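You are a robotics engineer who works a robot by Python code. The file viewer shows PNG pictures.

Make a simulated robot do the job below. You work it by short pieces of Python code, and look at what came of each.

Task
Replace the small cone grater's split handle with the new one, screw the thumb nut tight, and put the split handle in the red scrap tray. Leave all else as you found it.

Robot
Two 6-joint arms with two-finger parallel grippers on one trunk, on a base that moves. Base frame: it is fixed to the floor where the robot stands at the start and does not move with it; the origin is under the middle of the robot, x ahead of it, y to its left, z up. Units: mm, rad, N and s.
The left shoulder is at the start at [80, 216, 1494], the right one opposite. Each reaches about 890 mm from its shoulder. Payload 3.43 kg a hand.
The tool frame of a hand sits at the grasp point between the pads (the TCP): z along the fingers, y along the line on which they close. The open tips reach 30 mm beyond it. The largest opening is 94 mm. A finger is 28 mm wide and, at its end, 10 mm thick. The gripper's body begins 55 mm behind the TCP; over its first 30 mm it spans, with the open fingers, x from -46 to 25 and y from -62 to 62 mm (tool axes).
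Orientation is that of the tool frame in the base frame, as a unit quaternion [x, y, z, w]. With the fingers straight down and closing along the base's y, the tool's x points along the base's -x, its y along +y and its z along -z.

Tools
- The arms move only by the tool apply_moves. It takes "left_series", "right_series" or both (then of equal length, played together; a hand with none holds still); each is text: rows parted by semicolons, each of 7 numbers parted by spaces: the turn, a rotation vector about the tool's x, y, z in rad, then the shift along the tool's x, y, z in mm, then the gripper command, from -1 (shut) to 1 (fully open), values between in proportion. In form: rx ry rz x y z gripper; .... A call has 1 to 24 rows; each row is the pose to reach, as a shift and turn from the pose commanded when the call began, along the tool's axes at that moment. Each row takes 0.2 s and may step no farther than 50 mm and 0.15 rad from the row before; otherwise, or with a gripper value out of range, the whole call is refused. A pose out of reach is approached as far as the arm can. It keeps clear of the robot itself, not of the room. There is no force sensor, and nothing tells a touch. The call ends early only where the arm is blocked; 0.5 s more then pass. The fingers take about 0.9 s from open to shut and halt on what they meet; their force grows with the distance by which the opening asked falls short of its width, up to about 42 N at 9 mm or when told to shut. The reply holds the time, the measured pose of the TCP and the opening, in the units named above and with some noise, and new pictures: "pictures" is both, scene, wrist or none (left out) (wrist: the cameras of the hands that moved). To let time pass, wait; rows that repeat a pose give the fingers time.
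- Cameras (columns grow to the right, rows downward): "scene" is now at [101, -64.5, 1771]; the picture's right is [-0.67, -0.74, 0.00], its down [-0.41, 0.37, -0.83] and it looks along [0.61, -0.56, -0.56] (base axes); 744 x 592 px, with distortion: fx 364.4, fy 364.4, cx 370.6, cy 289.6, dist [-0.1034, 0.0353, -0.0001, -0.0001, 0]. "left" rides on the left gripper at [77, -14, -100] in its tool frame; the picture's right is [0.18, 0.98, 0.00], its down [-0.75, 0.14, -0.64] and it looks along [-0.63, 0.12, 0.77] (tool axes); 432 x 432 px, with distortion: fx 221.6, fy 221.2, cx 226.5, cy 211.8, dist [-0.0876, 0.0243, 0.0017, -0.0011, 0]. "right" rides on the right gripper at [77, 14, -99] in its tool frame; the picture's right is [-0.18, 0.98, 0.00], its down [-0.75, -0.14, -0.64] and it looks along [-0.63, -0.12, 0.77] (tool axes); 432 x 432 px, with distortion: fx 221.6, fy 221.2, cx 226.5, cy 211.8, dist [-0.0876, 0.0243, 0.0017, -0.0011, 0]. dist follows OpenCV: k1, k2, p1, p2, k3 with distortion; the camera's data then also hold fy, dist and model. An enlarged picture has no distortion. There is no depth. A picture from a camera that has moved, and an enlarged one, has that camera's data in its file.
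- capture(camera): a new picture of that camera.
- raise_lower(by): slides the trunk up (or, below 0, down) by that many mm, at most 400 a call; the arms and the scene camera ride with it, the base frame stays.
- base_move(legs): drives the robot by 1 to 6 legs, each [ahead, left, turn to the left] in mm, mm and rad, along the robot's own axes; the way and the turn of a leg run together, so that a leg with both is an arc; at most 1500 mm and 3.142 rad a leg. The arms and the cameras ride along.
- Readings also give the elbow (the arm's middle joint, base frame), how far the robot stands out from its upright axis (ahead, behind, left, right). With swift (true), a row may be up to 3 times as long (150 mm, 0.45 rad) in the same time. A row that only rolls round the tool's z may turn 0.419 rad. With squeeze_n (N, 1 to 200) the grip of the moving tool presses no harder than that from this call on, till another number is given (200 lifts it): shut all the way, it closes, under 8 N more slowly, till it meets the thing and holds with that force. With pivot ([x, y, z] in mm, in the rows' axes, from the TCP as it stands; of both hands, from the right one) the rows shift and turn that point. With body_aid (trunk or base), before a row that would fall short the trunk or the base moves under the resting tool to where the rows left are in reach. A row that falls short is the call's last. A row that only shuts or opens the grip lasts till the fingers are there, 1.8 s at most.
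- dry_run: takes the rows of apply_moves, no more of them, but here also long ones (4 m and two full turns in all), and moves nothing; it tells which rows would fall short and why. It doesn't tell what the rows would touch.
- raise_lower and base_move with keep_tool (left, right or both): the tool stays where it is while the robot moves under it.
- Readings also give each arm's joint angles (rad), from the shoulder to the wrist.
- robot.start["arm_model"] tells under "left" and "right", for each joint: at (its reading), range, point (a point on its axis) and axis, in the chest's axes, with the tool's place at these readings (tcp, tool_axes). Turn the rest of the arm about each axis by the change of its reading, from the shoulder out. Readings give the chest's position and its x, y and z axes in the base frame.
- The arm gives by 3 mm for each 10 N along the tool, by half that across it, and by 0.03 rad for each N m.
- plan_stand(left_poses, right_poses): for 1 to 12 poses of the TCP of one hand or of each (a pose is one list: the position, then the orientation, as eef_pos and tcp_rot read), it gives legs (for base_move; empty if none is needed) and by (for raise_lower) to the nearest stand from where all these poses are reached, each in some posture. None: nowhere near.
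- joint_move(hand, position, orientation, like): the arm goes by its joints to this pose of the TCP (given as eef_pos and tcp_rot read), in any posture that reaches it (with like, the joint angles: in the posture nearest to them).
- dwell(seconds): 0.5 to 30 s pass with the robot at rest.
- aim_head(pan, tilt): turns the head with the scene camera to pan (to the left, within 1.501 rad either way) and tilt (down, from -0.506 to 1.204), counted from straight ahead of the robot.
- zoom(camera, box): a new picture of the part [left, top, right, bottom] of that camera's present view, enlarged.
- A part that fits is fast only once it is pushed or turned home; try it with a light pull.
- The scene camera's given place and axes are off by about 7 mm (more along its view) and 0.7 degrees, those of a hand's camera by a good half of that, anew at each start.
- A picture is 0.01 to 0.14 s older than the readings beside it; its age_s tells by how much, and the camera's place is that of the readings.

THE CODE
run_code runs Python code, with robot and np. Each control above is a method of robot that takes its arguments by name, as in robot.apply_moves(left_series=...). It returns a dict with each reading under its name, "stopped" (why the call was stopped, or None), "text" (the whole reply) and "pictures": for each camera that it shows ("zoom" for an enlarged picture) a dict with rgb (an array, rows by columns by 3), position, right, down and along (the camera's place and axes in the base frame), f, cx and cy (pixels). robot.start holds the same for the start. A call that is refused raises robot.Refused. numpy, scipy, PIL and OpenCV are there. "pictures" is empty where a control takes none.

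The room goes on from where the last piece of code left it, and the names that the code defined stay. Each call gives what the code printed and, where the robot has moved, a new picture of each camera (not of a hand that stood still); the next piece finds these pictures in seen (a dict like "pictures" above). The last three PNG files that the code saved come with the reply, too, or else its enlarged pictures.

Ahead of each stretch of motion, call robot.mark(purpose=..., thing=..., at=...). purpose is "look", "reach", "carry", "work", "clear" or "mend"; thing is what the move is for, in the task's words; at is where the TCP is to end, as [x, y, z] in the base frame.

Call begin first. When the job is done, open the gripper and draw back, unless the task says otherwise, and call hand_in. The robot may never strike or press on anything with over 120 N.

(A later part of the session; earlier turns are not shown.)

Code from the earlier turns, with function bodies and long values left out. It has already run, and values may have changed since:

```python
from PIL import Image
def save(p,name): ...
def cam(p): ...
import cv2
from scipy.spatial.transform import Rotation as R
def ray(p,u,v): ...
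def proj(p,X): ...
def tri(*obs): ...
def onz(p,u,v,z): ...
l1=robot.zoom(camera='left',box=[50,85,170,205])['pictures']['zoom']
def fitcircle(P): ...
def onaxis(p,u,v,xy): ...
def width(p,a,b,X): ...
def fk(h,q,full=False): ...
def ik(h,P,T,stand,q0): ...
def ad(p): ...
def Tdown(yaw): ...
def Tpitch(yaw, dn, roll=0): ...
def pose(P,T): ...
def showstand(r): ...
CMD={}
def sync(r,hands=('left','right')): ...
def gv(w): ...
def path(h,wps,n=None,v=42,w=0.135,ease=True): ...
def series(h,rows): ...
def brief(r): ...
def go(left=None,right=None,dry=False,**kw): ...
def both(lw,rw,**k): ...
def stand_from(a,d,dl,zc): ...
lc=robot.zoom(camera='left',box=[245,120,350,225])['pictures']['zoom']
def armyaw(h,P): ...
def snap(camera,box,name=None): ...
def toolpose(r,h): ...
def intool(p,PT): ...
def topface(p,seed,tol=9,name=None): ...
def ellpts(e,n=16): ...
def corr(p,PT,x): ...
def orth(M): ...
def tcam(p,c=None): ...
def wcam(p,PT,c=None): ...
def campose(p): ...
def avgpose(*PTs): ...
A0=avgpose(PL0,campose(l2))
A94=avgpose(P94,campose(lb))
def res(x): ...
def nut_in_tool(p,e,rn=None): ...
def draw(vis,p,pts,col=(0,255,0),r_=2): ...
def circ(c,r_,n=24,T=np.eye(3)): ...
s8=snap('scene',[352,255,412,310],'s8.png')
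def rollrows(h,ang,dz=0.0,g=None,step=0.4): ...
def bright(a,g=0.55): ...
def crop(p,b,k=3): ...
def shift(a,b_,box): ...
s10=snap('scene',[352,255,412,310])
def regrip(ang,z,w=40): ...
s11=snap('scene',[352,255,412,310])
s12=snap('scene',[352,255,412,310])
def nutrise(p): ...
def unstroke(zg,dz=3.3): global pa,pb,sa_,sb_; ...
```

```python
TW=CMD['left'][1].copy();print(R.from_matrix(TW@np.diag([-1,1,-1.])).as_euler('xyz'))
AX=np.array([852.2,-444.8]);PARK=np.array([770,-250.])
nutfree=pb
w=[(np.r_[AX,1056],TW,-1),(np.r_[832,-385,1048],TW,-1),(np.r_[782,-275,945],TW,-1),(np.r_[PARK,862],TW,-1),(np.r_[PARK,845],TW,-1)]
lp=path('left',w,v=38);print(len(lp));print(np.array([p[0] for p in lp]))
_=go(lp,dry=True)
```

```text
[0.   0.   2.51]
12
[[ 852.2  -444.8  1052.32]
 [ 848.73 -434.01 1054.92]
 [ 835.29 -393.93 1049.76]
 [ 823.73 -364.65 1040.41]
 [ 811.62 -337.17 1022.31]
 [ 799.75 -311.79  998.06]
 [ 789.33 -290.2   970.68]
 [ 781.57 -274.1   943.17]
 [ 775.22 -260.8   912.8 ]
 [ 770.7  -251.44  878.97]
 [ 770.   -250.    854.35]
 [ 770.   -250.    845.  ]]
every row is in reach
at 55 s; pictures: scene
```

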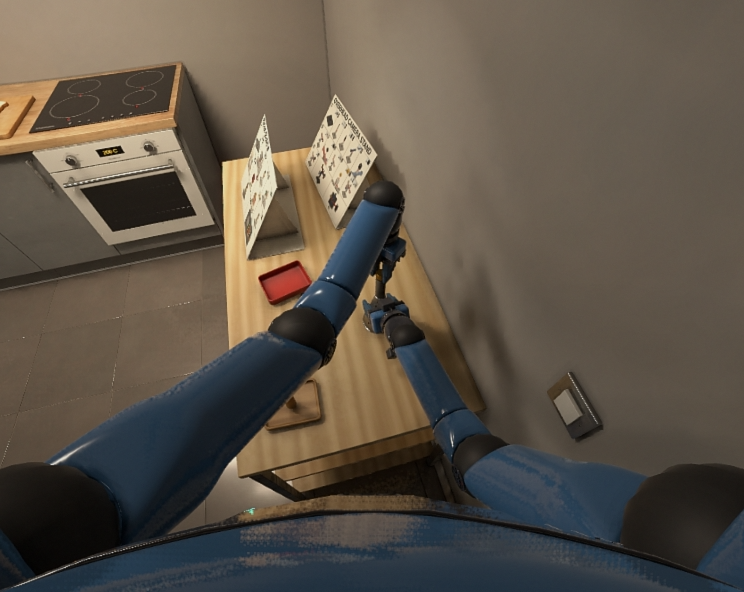

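```python
lp=[(np.r_[AX,1046],TW,-1),(np.r_[AX,1059],TW,-1),(np.array([848,-432,1063.]),TW,-1),(np.array([837,-399,1056.]),TW,-1)]+lp[3:]
robot.mark(purpose="carry",thing="thumb nut",at=[770,-250,828])
r=go(lp)
n8=snap('left',[175,100,295,220],'n8.png')
s13=snap('scene',[352,255,412,310],'s13.png')
s13b=snap('scene',[290,300,370,375],'s13b.png')
```

```text
left [ 768.1 -249.9  844.7] w 25.1 q [-0.099, 0.386, 0.0, 1.058, 0.002, -1.445, 2.608] err [-1.9  0.1 -0.3] [-0.  0. -1.]
right [ 851.4 -444.8  878.9] w 59.4 q [-0.323, 0.237, 0.0, 1.072, 0.014, -0.295, -0.012] err [-0.36  1.3   1.9 ] [ 3. -2.  2.]
t 58.2 stopped None chest [209.1, -417.0, 1449.1] robot [208.1, -420.7, -0.001] out [685.0, 371.0, 348.0, 345.0]
at 58 s; pictures: scene, left, n8.png, s13.png, s13b.png
```

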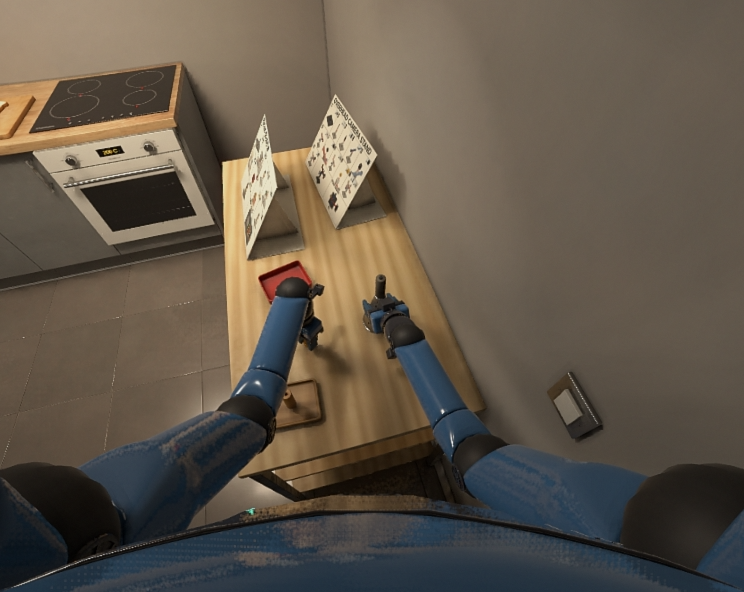

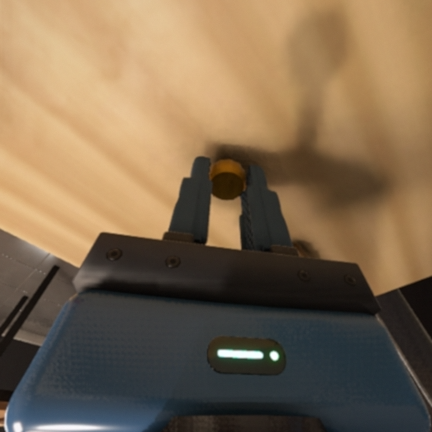

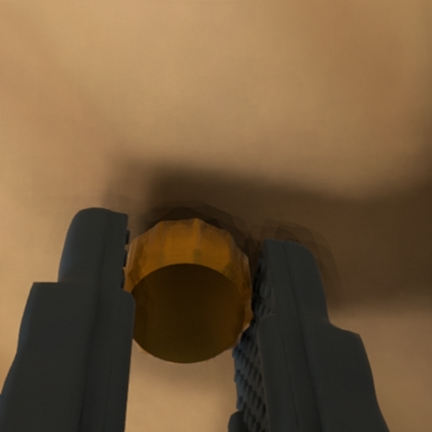

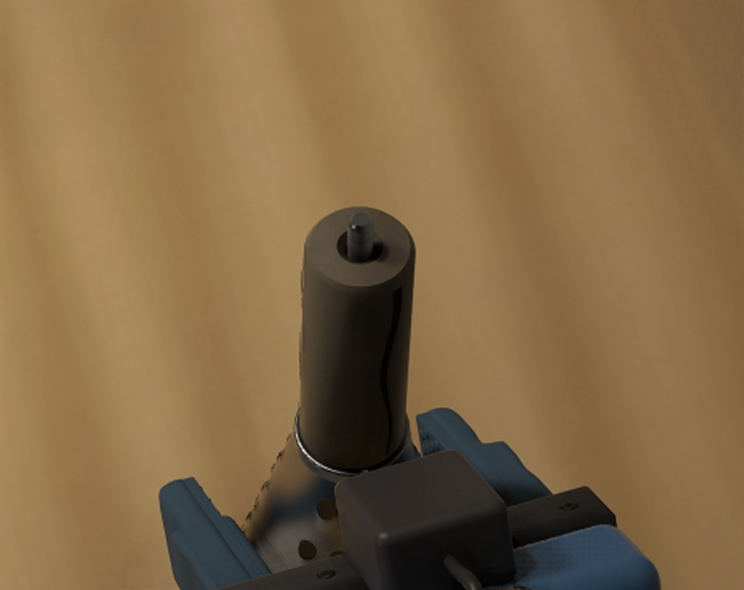

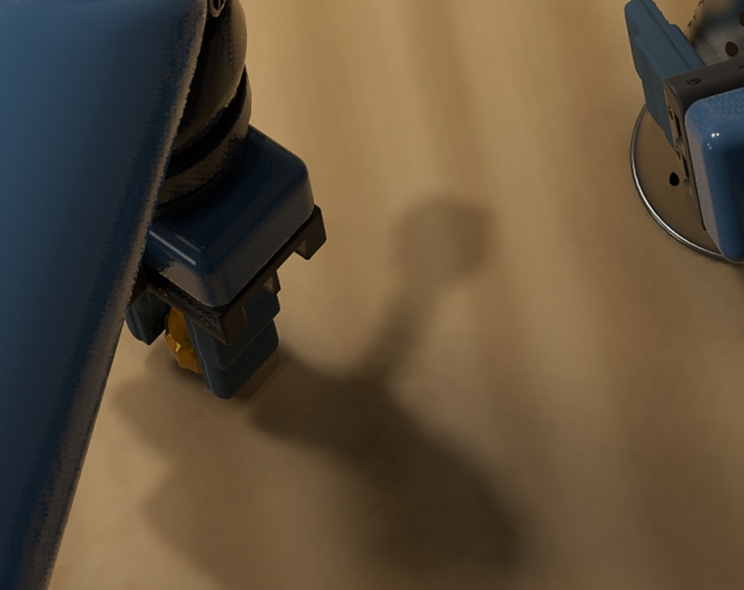

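```python
lp=[(np.r_[PARK,z],TW,-1) for z in(838,832,829)]
r=go(lp)
n9=snap('left',[175,100,295,220],'n9.png')
s14=snap('scene',[290,300,370,375],'s14.png')
print(shift(s13b,s14,(200,330,280,400)),s14['f'])
```

```text
left [ 770.2 -251.   832.8] w 25.1 q [-0.099, 0.407, 0.0, 0.983, 0.002, -1.389, 2.609] err [ 0.2 -1.   3.8] [-1. -2. -1.]
right [ 851.2 -445.2  879.8] w 59.4 q [-0.323, 0.241, 0.0, 1.065, 0.014, -0.291, -0.012] err [-0.56  0.9   2.8 ] [ 5. -5. -1.]
t 59.0 stopped None chest [208.3, -418.3, 1449.8] robot [208.2, -420.6, -0.001] out [684.0, 371.0, 348.0, 345.0]
(np.float64(8.1), np.float64(12.6), 0.87) 2830.4
at 59 s; pictures: scene, left, n9.png, s14.png
```

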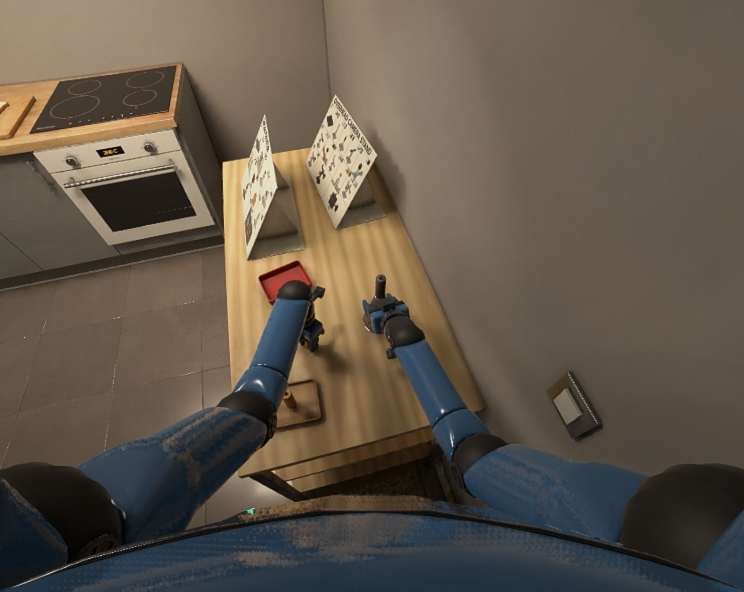

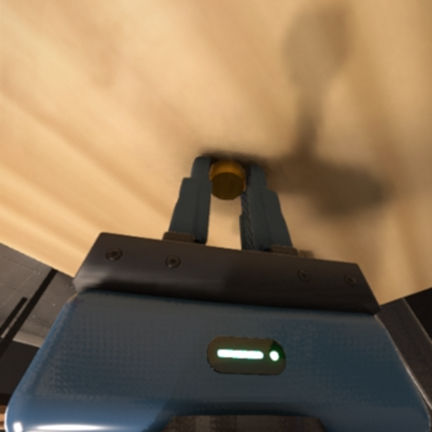

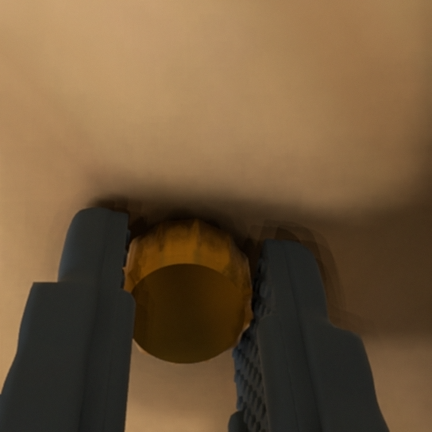

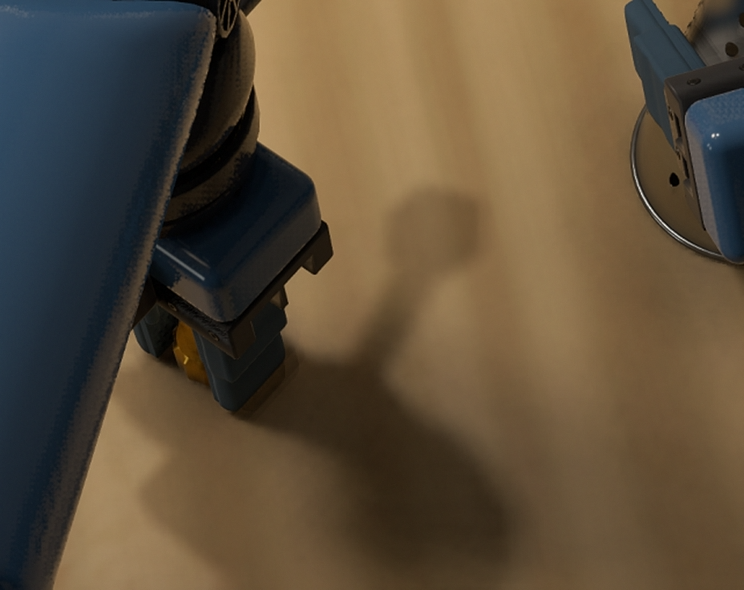

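```python
robot.mark(purpose="clear",thing="thumb nut",at=[770,-250,860])
r=go([(np.r_[PARK,832.3],TW,-1),(np.r_[PARK,832.3],TW,gv(46))])
n10=snap('left',[175,125,295,245],'n10.png');Ppark=toolpose(r,'left')
w=[(np.r_[PARK,862],TW,gv(46)),(np.r_[784,-280,955],TW,gv(46)),(np.r_[828,-385,1052],TW,gv(46)),(np.r_[850,-438,1060],TW,gv(46)),(np.r_[AX,1035],TW,gv(44)),(np.r_[AX,999],TW,gv(42))]
lp=path('left',w,v=40);print(len(lp));print(np.array([p[0] for p in lp]))
_=go(lp,dry=True)
```

```text
left [ 769.4 -252.1  830.2] w 46.1 q [-0.101, 0.403, 0.0, 0.988, 0.002, -1.391, 2.609] err [-0.6 -2.1 -2.1] [-0.  0. -1.]
right [ 851.3 -445.1  879.8] w 59.4 q [-0.325, 0.237, 0.0, 1.072, 0.014, -0.293, -0.012] err [-0.46  1.    2.8 ] [ 5. -5. -1.]
t 59.9 stopped None chest [209.7, -417.8, 1448.3] robot [208.2, -420.7, -0.001] out [684.0, 371.0, 348.0, 345.0]
12
[[ 770.   -250.    845.82]
 [ 770.5  -251.06  876.72]
 [ 775.51 -261.65  915.6 ]
 [ 783.   -277.79  950.8 ]
 [ 791.56 -297.34  982.28]
 [ 802.7  -323.91 1013.02]
 [ 815.43 -354.7  1038.09]
 [ 828.76 -386.82 1052.45]
 [ 845.71 -427.06 1059.12]
 [ 852.15 -444.64 1038.52]
 [ 852.2  -444.8  1009.87]
 [ 852.2  -444.8   999.  ]]
every row is in reach
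at 60 s; pictures: scene, left, n10.png
```

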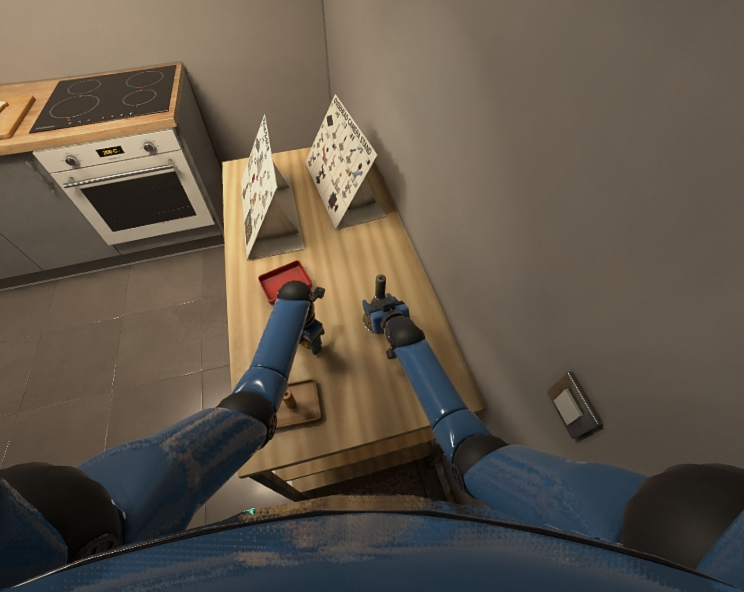

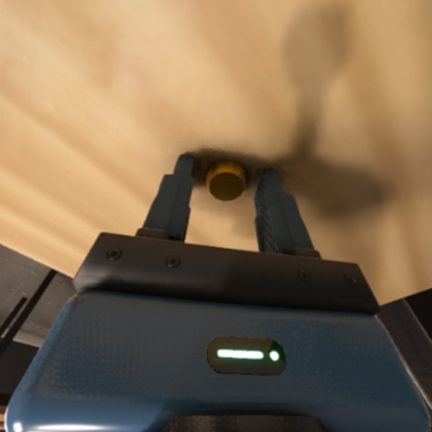

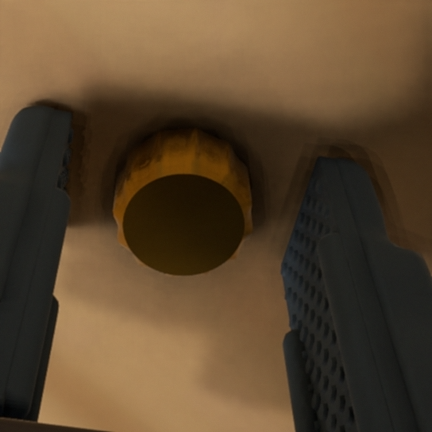

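```python
lp=lp[:8]+[(np.array([843,-421,1060.]),TW,gv(46)),(np.array([851,-441.5,1055.]),TW,gv(46)),(np.r_[AX,1034],TW,gv(44)),(np.r_[AX,1010],TW,gv(42)),(np.r_[AX,999],TW,gv(40)),(np.r_[AX,999],TW,gv(40)),(np.r_[AX,999],TW,-1)]
robot.mark(purpose="reach",thing="split handle",at=[852.2,-444.8,999])
r=go(lp)
h1=snap('left',[170,130,300,260],'h1.png');h1b=snap('left',[165,70,295,200],'h1b.png')
s15=snap('scene',[352,255,412,310],'s15.png')
```

```text
left [ 852.5 -445.4  999.3] w 24.4 q [-0.408, 0.84, 0.0, 0.757, 0.0, -1.599, 2.918] err [ 0.3 -0.6  0.3] [ 1.  2. -1.]
right [ 851.4 -445.1  879.8] w 59.4 q [-0.325, 0.237, 0.0, 1.072, 0.014, -0.295, -0.012] err [-0.36  1.    2.8 ] [ 5. -5. -1.]
t 63.7 stopped None chest [209.9, -417.8, 1448.3] robot [208.2, -420.7, -0.001] out [739.0, 371.0, 348.0, 345.0]
at 64 s; pictures: scene, left, h1.png, h1b.png, s15.png
```

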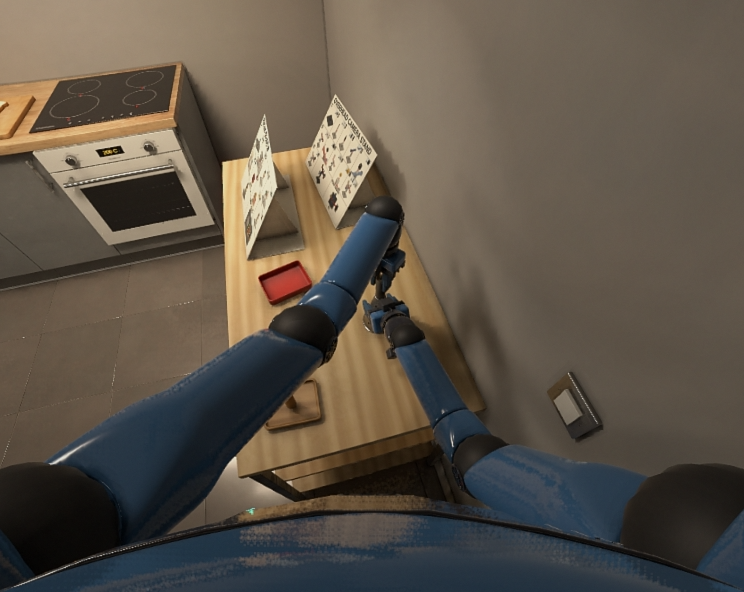

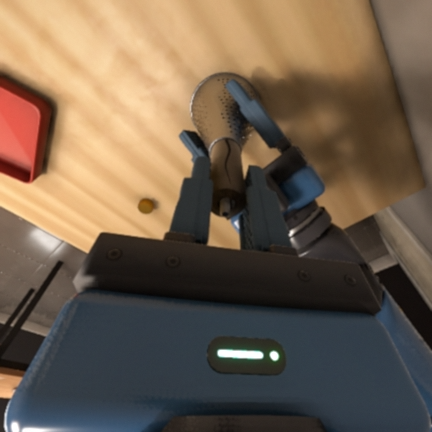

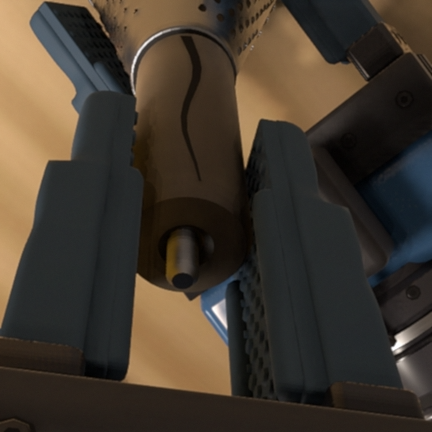

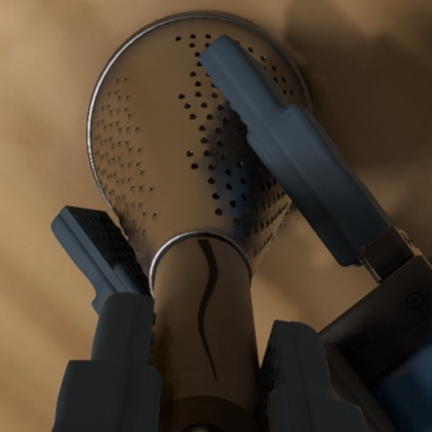

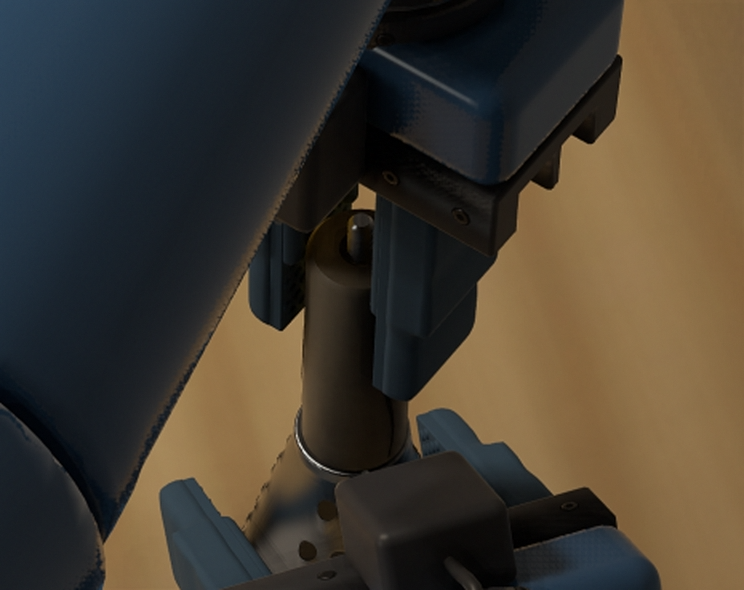

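```python
Lnow=seen['left'];Pgrip=avgpose(toolpose(r,'left'),campose(Lnow),(CMD['left'][0],CMD['left'][1]))
t1=snap('left',[0,70,120,190],'t1.png')
lp=[(np.r_[AX,z],TW,-1) for z in(1004,1016,1036,1058,1077,1087,1090)]
_=go(lp,dry=True)
robot.mark(purpose="carry",thing="split handle",at=[950,-150,860])
r=go(lp)
Pup=avgpose(toolpose(r,'left'),campose(snap('left',[0,0,432,432])),(CMD['left'][0],CMD['left'][1]))
h2=snap('left',[185,95,275,185],'h2.png');h2t=snap('left',[185,160,275,250])
s16=snap('scene',[352,245,412,300],'s16.png')
```

```text
every row is in reach
left [ 851.6 -444.8 1089.6] w 24.4 q [-0.408, 0.853, 0.0, 1.011, 0.0, -1.864, 2.918] err [-0.6  0.  -0.4] [-3. -1. -1.]
right [ 851.5 -445.1  879.8] w 59.4 q [-0.325, 0.237, 0.0, 1.072, 0.014, -0.293, -0.012] err [-0.26  1.    2.8 ] [ 5. -5. -1.]
t 65.6 stopped None chest [209.9, -417.9, 1448.3] robot [208.2, -420.7, -0.001] out [739.0, 371.0, 348.0, 345.0]
at 66 s; pictures: scene, left, t1.png, h2.png, s16.png
```

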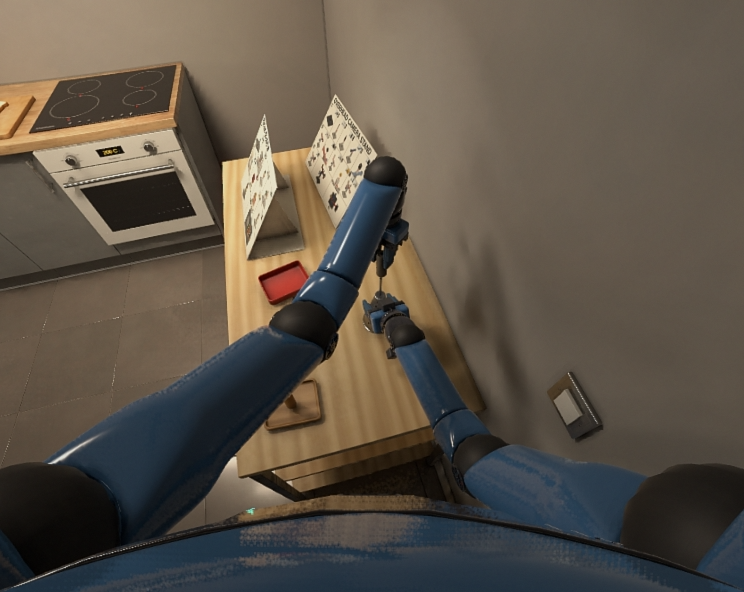

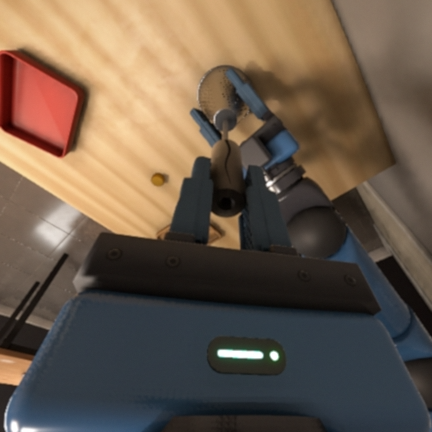

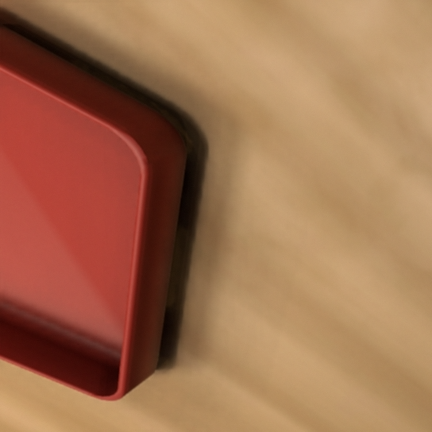

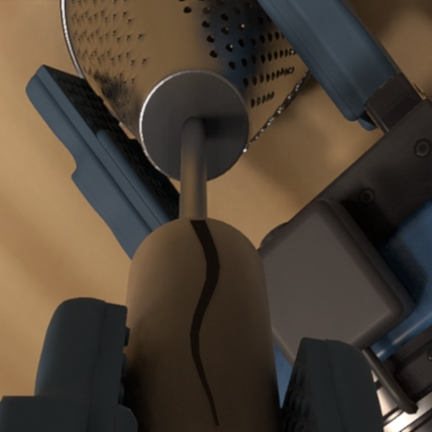

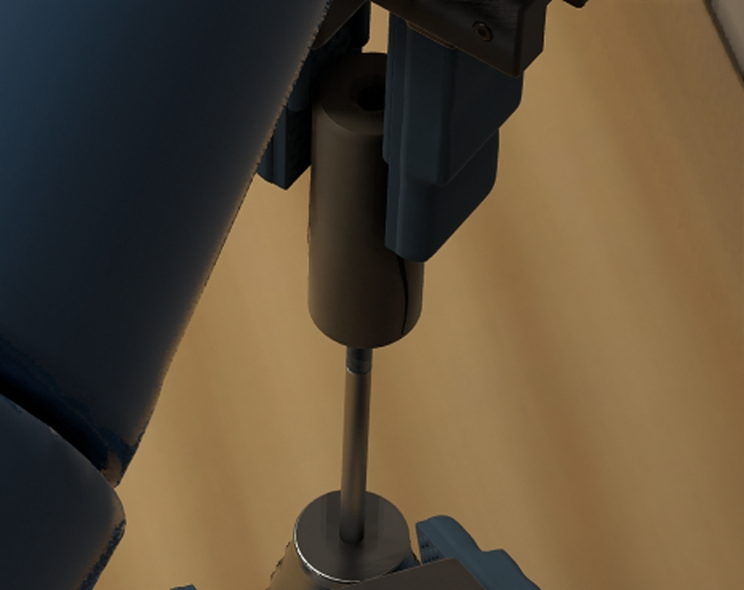

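```python
t2=snap('left',[0,40,125,165],'t2.png')
st1=snap('scene',[252,252,322,312],'st1.png')
```

```text
at 66 s; pictures: t2.png, st1.png
```

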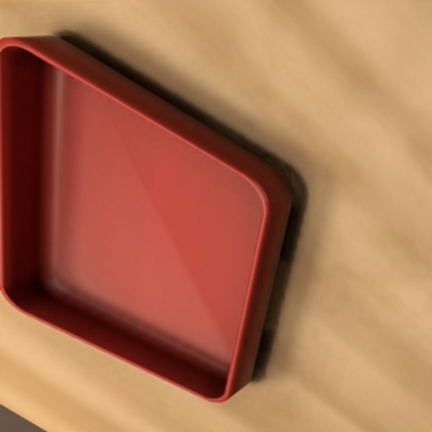

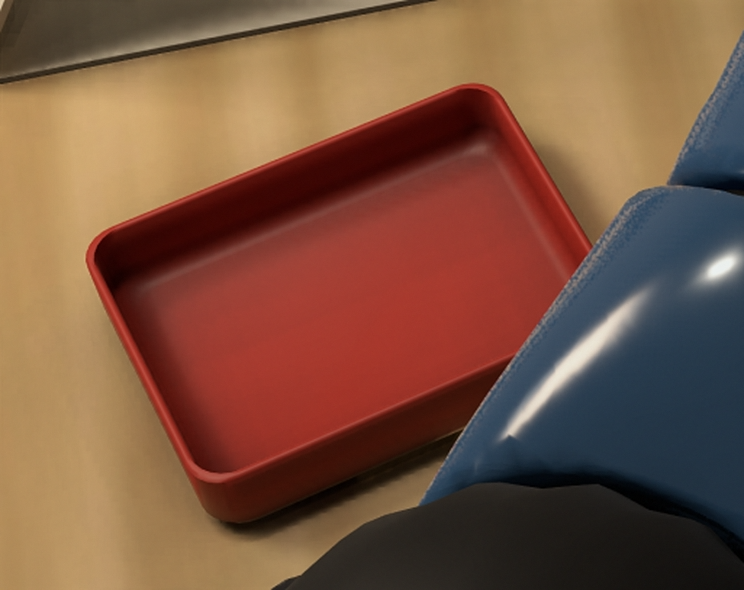

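```python
qa=wcam(t2,Pup);qb=wcam(lc,A94)
cs={'near-right':[(qa,221,399),(qb,42,209)],'far-right':[(qa,262,190),(qb,112,368),(st1,484,88)],'far-left':[(qa,3,44),(qb,381,268),(st1,92,248)],'near-left':[(qa,6,300),(qb,344,94),(st1,203,474)]}
for k,o in cs.items(): print(k,tri(*o[:2]),tri(*o))
print('outer foot',onz(qa,293,198,802),onz(qa,250,380,802),onz(qb,322,68,802))
st=(209.9,-417.9,-0.001,1448.3)
def laypose(c,yaw,dn,zf,roll=-2.9,L=73):
    T=Tpitch(yaw,dn,roll);zt=T[:,2];up=np.array([np.cos(yaw)*np.sin(dn),np.sin(yaw)*np.sin(dn),np.cos(dn)])
    return np.r_[c,zf]+12.5*up-L*zt,T
for c,yaw,dn,zf in[((1000,-160),0.06,0.6,807),((990,-160),0.06,0.6,807),((1000,-160),0.06,0.6,815),((1000,-160),0.06,0.75,807)]:
    P,T=laypose(c,yaw,dn,zf);print(P,ik('left',P,T,st,[0,0.6,0,0.6,0,-0.3,2.9]));_=go([(P,T,-1)],dry=True)
```

```text
near-right (array([ 902.14, -256.12,  949.07]), [10.7, 10.7]) (array([ 902.14, -256.12,  949.07]), [10.7, 10.7])
far-right (array([ 973.75, -243.97,  888.27]), [33.5, 33.5]) (array([ 979.84, -230.84,  888.09]), [45.6, 21.7, 24.5])
far-left (array([1187.8 ,  122.97,  473.32]), [24.0, 24.0]) (array([1124.18,   12.27,  621.38]), [28.5, 40.3, 18.5])
near-left (array([951.45, -94.  , 811.67]), [43.2, 43.2]) (array([944.18, -98.48, 800.74]), [56.0, 30.8, 26.4])
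outer foot [ 959.33 -236.21  802.  ] [ 899.61 -131.32  802.  ] [ 900.62 -126.25  802.  ]
[ 946.9  -163.19  858.54] (array([ 0.06,  0.61,  0.  ,  0.4 , -0.02, -0.04,  2.92]), np.float64(2.281068426189096e-12))
every row is in reach
[ 936.9  -163.19  858.54] (array([ 0.06,  0.53,  0.  ,  0.56,  0.  , -0.12,  2.9 ]), np.float64(1.0620458686757074e-12))
every row is in reach
[ 946.9  -163.19  866.54] (array([ 0.06,  0.56,  0.  ,  0.53, -0.01, -0.12,  2.91]), np.float64(5.101078742707801e-12))
every row is in reach
[ 955.19 -162.69  865.91] (array([ 0.06,  0.66,  0.  ,  0.43, -0.  , -0.27,  2.9 ]), np.float64(1.0649530511304049e-11))
every row is in reach
at 66 s; pictures: scene
```

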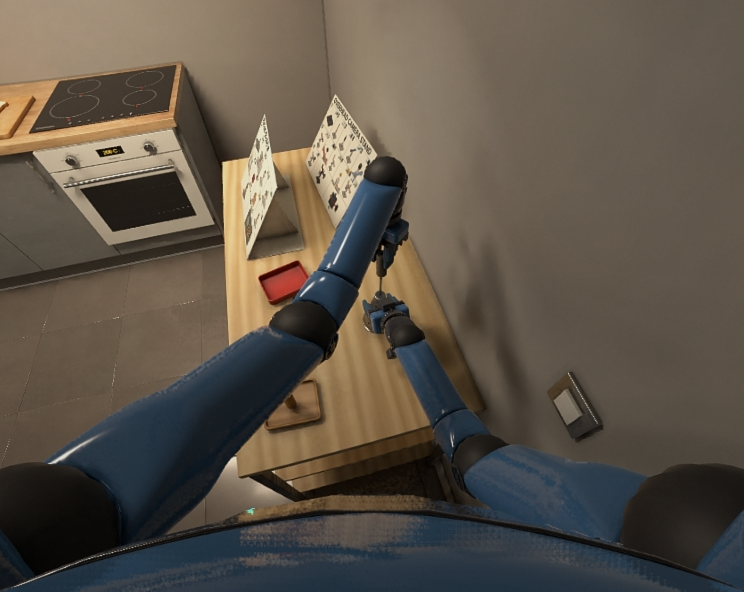

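```python
cs={'near-right':[(qb,42,209),(qa,262,190)],'far-right':[(qb,112,368),(qa,3,44),(st1,484,88)],'far-left':[(qb,381,268),(qa,6,300),(st1,92,248)],'near-left':[(qb,344,94),(qa,221,399),(st1,203,474)]}
TC={}
for k,o in cs.items():
    print(k,tri(*o[:2]),tri(*o));TC[k]=tri(*o[:2])[0]
print(np.mean(list(TC.values()),0))
```

```text
near-right (array([ 965.04, -239.74,  821.63]), [2.3, 2.3]) (array([ 965.04, -239.74,  821.63]), [2.3, 2.3])
far-right (array([1049.09, -194.15,  832.21]), [2.2, 2.2]) (array([1049.79, -192.21,  828.64]), [2.4, 3.0, 2.4])
far-left (array([987.08, -75.52, 825.44]), [1.8, 1.8]) (array([986.55, -76.14, 825.24]), [1.1, 2.5, 1.5])
near-left (array([ 901.09, -126.17,  826.28]), [1.3, 1.3]) (array([ 901.11, -125.45,  825.28]), [1.4, 1.2, 0.3])
[ 975.58 -158.9   826.39]
at 66 s; pictures: none, as the robot has not moved
```

```python
def armyaw(h,P): return np.arctan2(P[1]-(st[1]+(215.7 if h=='left' else -215.6)),P[0]-st[0]-79.7)
def wp(P,dn,g,roll=-2.9): return (np.array(P,float),Tpitch(armyaw('left',P),dn,roll),g)
Pl,Tl=laypose((998,-135),0.095,0.73,807)
print(Pl,ik('left',Pl,Tl,st,[0,0.6,0,0.6,0,-0.3,2.9]))
w=[wp((882,-385,1085),1.42,-1),wp((935,-235,985),0.98,-1),wp((950,-148,900),0.76,-1),(Pl,Tl,-1)]
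lp=path('left',w,v=40);print(len(lp))
q=np.array(r['left_joint angles'])
for P,T,g in lp:
    q,e=ik('left',P,T,st,q);print(P,'bottom',P+73*T[:,2],q,round(e,1))
_=go(lp,dry=True)
```

```text
[ 952.15 -139.37  865.  ] (array([ 0.1 ,  0.65,  0.  ,  0.44, -0.  , -0.25,  2.9 ]), np.float64(1.7424278737470044e-12))
12
[ 858.96 -432.07 1089.71] bottom [ 861.07 -432.9  1016.75] [-0.38  0.84  0.    1.05 -0.   -1.85  2.91] 0.0
[ 873.87 -402.89 1087.29] bottom [ 881.05 -405.34 1014.68] [-0.33  0.79  0.    1.12 -0.   -1.8   2.9 ] 0.0
[ 889.13 -367.97 1081.09] bottom [ 902.94 -371.78 1009.51] [-0.27  0.74  0.    1.19 -0.   -1.73  2.9 ] 0.0
[ 902.85 -334.22 1065.12] bottom [ 923.7  -338.66  995.3 ] [-0.21  0.68  0.    1.24 -0.   -1.62  2.9 ] 0.0
[ 915.25 -301.39 1041.63] bottom [ 943.1  -305.73  974.29] [-0.16  0.62  0.    1.25 -0.   -1.47  2.9 ] 0.0
[ 925.87 -269.46 1014.55] bottom [ 960.24 -273.02  950.25] [-0.1   0.56  0.    1.23 -0.   -1.3   2.9 ] 0.0
[ 934.23 -238.4   987.79] bottom [ 974.28 -240.64  926.79] [-0.06  0.52  0.    1.18 -0.   -1.12  2.9 ] 0.0
[ 940.58 -205.68  962.45] bottom [ 985.62 -205.95  905.  ] [-0.    0.5   0.    1.12  0.   -0.95  2.9 ] 0.0
[ 945.74 -173.01  934.98] bottom [ 995.15 -170.82  881.28] [ 0.05  0.49  0.    1.    0.   -0.75  2.9 ] 0.0
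[ 949.64 -149.66  903.87] bottom [1002.12 -145.49  853.3 ] [ 0.08  0.52  0.    0.82  0.   -0.54  2.9 ] 0.0
[ 951.6  -141.25  876.44] bottom [1005.4  -136.28  827.35] [ 0.09  0.59  0.    0.6  -0.   -0.35  2.9 ] 0.0
[ 952.15 -139.37  865.  ] bottom [1006.3  -134.21  816.31] [ 0.1   0.65  0.    0.44 -0.   -0.25  2.9 ] 0.0
every row is in reach
at 66 s; pictures: scene
```

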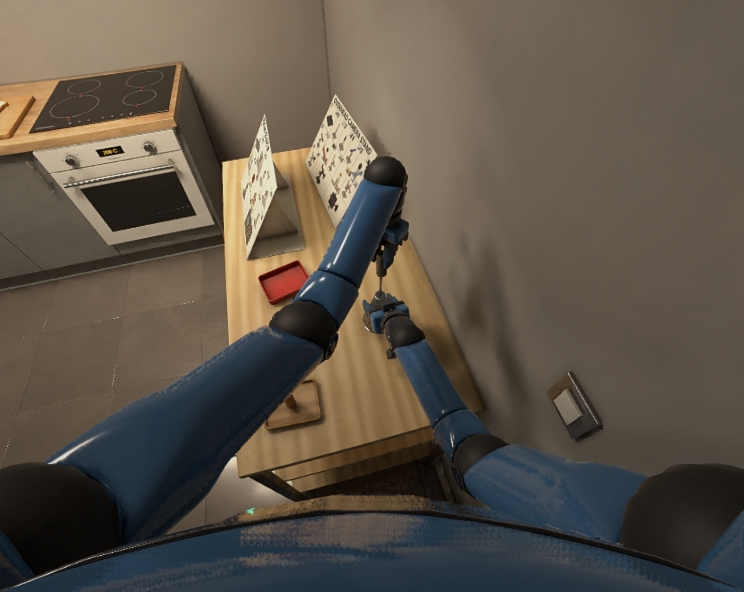

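```python
Pl,Tl=laypose((996.5,-135),0.095,0.73,807)
w[-1]=(Pl,Tl,-1);lp=path('left',w,v=40)
lp[0]=(lp[0][0]+[0,0,2],lp[0][1],-1)
robot.mark(purpose="carry",thing="split handle",at=list(map(float,Pl)))
r=go(lp)
t3=snap('left',[110,40,340,270],'t3.png')
st2=snap('scene',[245,250,325,320],'st2.png')
srod=snap('scene',[352,255,412,310],'srod.png')
```

```text
left [ 948.1 -139.2  865.2] w 24.4 q [0.098, 0.627, 0.0, 0.478, 0.033, -0.267, 2.864] err [-2.55  0.17  0.2 ] [-3.  2. -6.]
right [ 851.4 -445.1  879.8] w 59.4 q [-0.325, 0.237, 0.0, 1.072, 0.014, -0.295, -0.012] err [-0.36  1.    2.8 ] [ 4. -0.  3.]
t 68.5 stopped None chest [209.6, -417.8, 1448.3] robot [208.1, -420.7, -0.001] out [772.0, 371.0, 348.0, 345.0]
at 69 s; pictures: scene, left, t3.png, st2.png, srod.png
```

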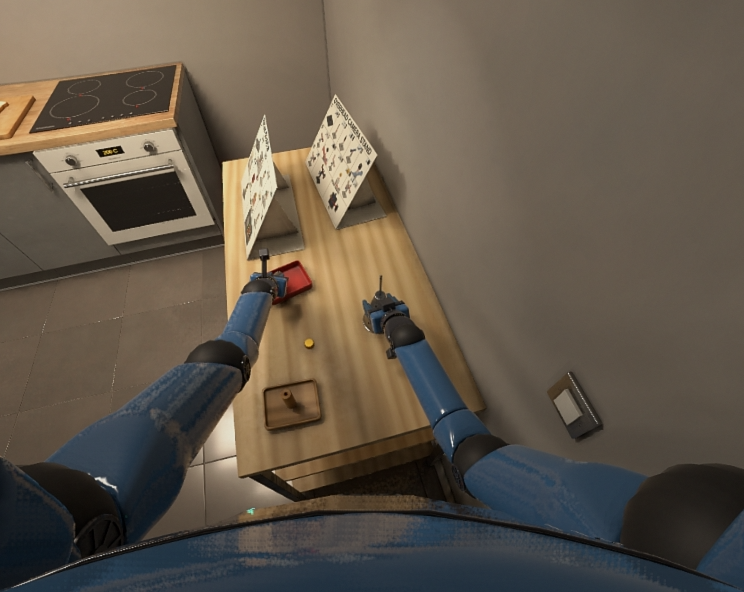

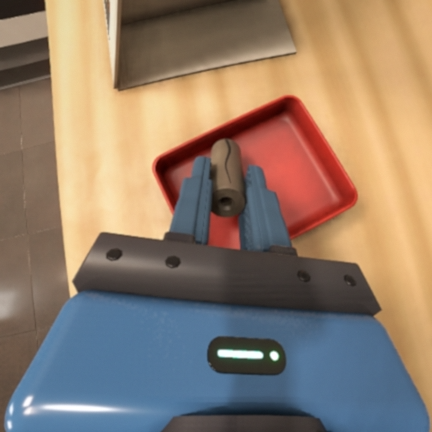

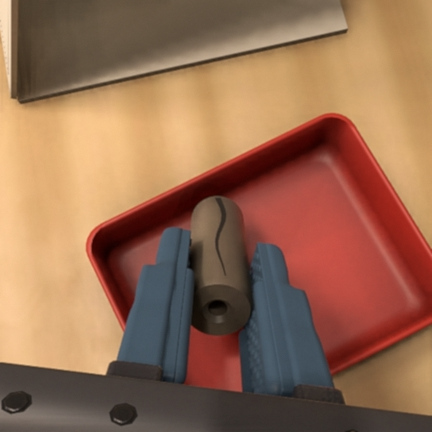

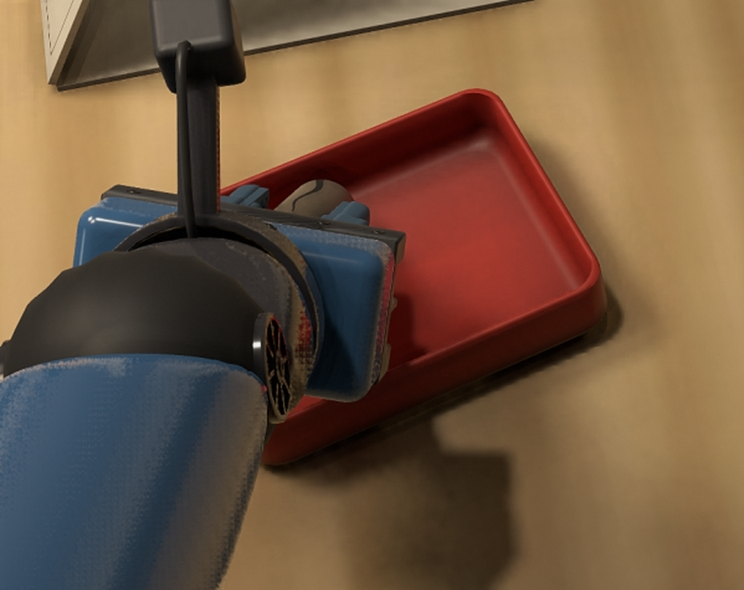

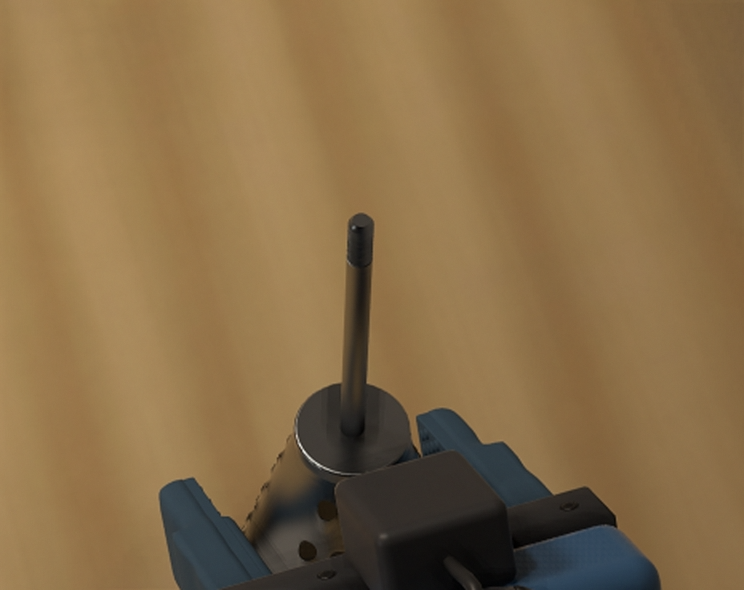

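```python
robot.mark(purpose="clear",thing="split handle",at=list(map(float,Pl)))
r=go([(Pl,Tl,gv(48))])
t4=snap('left',[110,70,340,300],'t4.png')
sn=snap('scene',[255,325,345,440],'sn.png')
```

```text
left [ 949.4 -138.7  865. ] w 48.4 q [0.094, 0.628, 0.0, 0.476, 0.007, -0.264, 2.896] err [-1.25  0.67  0.  ] [-3.  1.  1.]
right [ 851.4 -445.1  879.8] w 59.4 q [-0.325, 0.237, 0.0, 1.072, 0.014, -0.295, -0.012] err [-0.36  1.    2.8 ] [ 4. -0.  3.]
t 69.3 stopped None chest [209.8, -417.8, 1448.3] robot [208.2, -420.7, -0.001] out [773.0, 371.0, 348.0, 345.0]
at 69 s; pictures: scene, left, t4.png, sn.png
```

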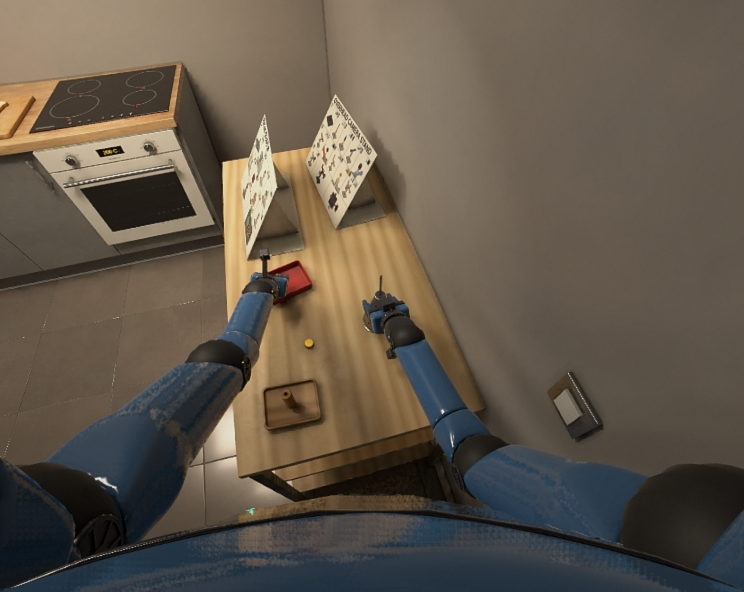

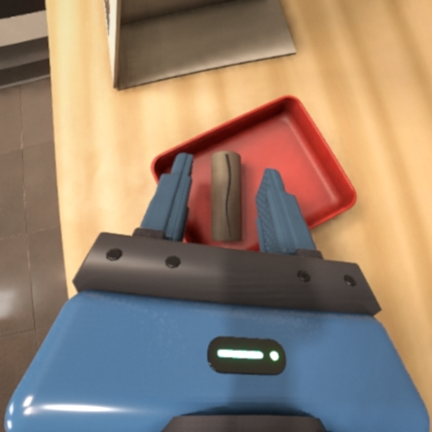

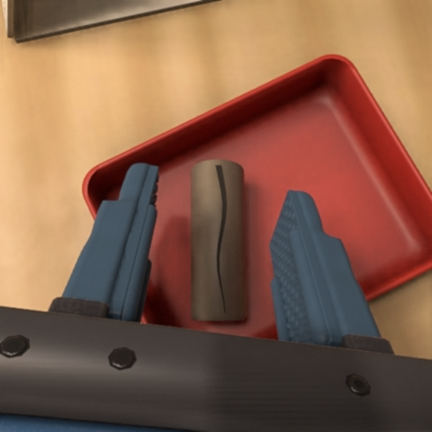

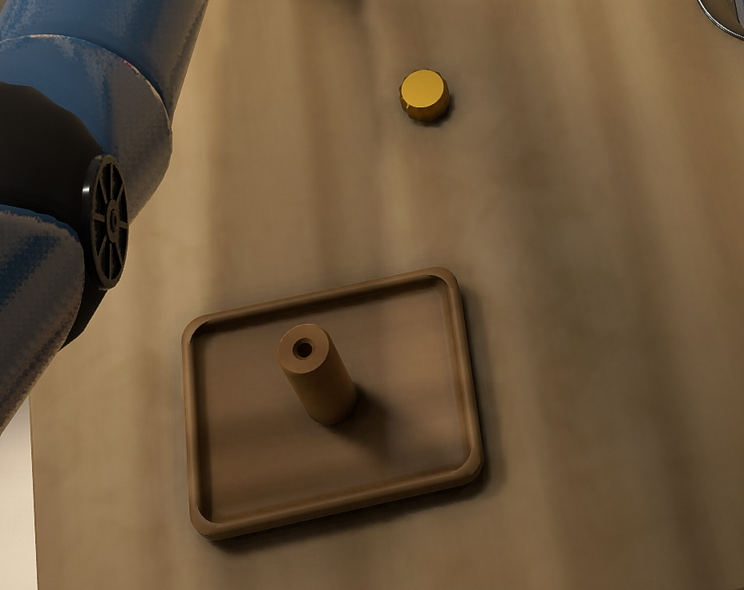

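```python
nb=onz(sn,423.5,88,815.5);print('nut by scene',nb)
print('new top by scene',onz(sn,303.5,348,879),'foot',onz(sn,331,401,805))
print('by left at start',onz(wcam(l1,A0),167,257,879), tri((wcam(l1,A0),167,257),(sn,303.5,348)))
NH=onz(sn,303.5,348,879)[:2]+(PARK+[-0.3,-1]-nb[:2]);print(NH)
w=[wp((925,-146,905),0.85,gv(48)),wp((790,-190,955),1.25,gv(48),-2.75),((650,-218,948),TW,gv(48)),((*NH,930),TW,gv(48))]
lp=path('left',w,v=42);print(len(lp))
q=np.array(r['left_joint angles'])
for P,T,g in lp:
    q,e=ik('left',P,T,st,q);print(P,q,round(e,1))
_=go(lp,dry=True)
```

```text
nut by scene [ 769.89 -251.74  815.5 ]
new top by scene [ 604.07 -221.8   879.  ] foot [ 603.53 -221.23  805.  ]
by left at start [ 601.91 -220.72  879.  ] (array([ 603.84, -221.67,  877.25]), [0.8, 0.8])
[ 603.88 -221.06]
12
[ 944.5  -140.83  877.64] [ 0.09  0.55  0.    0.68 -0.   -0.42  2.9 ] 0.0
[ 927.61 -145.28  902.7 ] [ 0.09  0.46  0.    0.95 -0.   -0.68  2.9 ] 0.0
[ 899.58 -154.05  922.16] [ 0.08  0.39  0.    1.17  0.   -0.93  2.88] 0.0
[ 865.18 -166.17  938.81] [ 0.06  0.33  0.    1.35  0.   -1.16  2.85] 0.0
[ 827.67 -179.    950.53] [ 0.04  0.28  0.    1.49  0.   -1.35  2.8 ] 0.0
[ 790.33 -189.92  955.  ] [ 0.03  0.23  0.    1.6   0.   -1.51  2.75] 0.0
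[ 753.22 -199.09  954.5 ] [ 0.01  0.19  0.    1.67  0.   -1.65  2.69] 0.0
[ 714.92 -207.76  952.99] [-0.01  0.15  0.    1.73  0.   -1.78  2.61] 0.0
[ 676.65 -214.73  950.45] [-0.03  0.09  0.    1.8   0.   -1.87  2.56] 0.0
[ 639.59 -218.91  945.92] [-0.05 -0.    0.    1.89 -0.   -1.89  2.56] 0.0
[ 613.55 -220.68  934.81] [-0.06 -0.08  0.    1.94 -0.   -1.86  2.57] 0.0
[ 603.88 -221.06  930.  ] [-0.06 -0.11  0.    1.95 -0.   -1.85  2.57] 0.0
every row is in reach
at 69 s; pictures: scene
```

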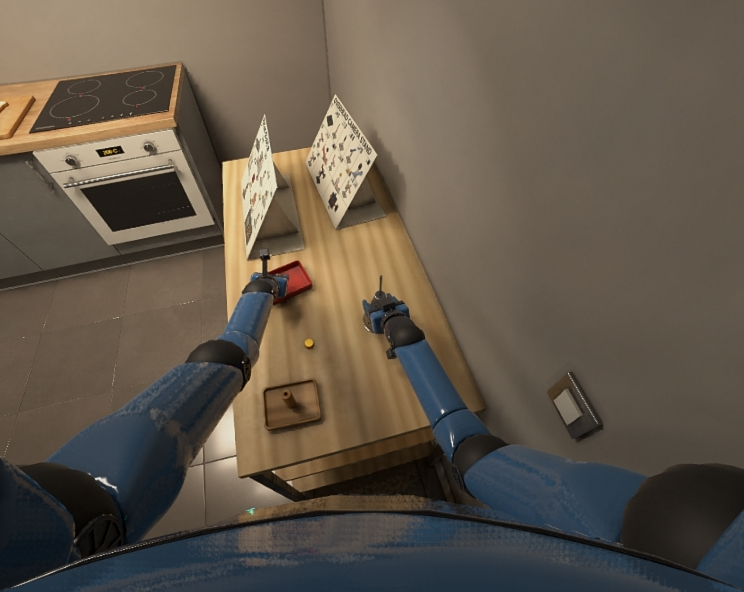

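```python
NH=np.array([603.9,-221.3])
lp=lp[:10]+[(np.array([612,-220.8,937.]),TW,gv(48)),(np.r_[NH+[1,0],920],TW,gv(48)),(np.r_[NH,898],TW,gv(47)),(np.r_[NH,882],TW,gv(45)),(np.r_[NH,877],TW,gv(44))]
robot.mark(purpose="reach",thing="new handle",at=[603.9,-221.3,877])
r=go(lp)
k1=snap('left',[170,130,300,260],'k1.png')
k1t=snap('left',[185,160,275,250]);k1b=snap('left',[185,95,275,185])
Image.fromarray(np.hstack([bright(h2t['rgb']),bright(k1t['rgb'])])).save('v.png')
Image.fromarray(np.hstack([bright(h2['rgb']),bright(k1b['rgb'])])).save('g.png')
```

```text
left [ 602.3 -221.3  875.6] w 44.3 q [-0.058, -0.119, 0.0, 1.796, 0.003, -1.681, 2.564] err [-1.6  0.  -1.4] [-1.  3. -3.]
right [ 851.6 -445.   879.8] w 59.2 q [-0.325, 0.237, 0.0, 1.07, 0.012, -0.293, -0.01] err [-0.16  1.1   2.8 ] [ 4. -2.  1.]
t 72.6 stopped None chest [209.8, -417.8, 1448.3] robot [208.2, -420.7, -0.001] out [685.0, 371.0, 348.0, 345.0]
at 73 s; pictures: scene, left, k1.png, v.png, g.png
```

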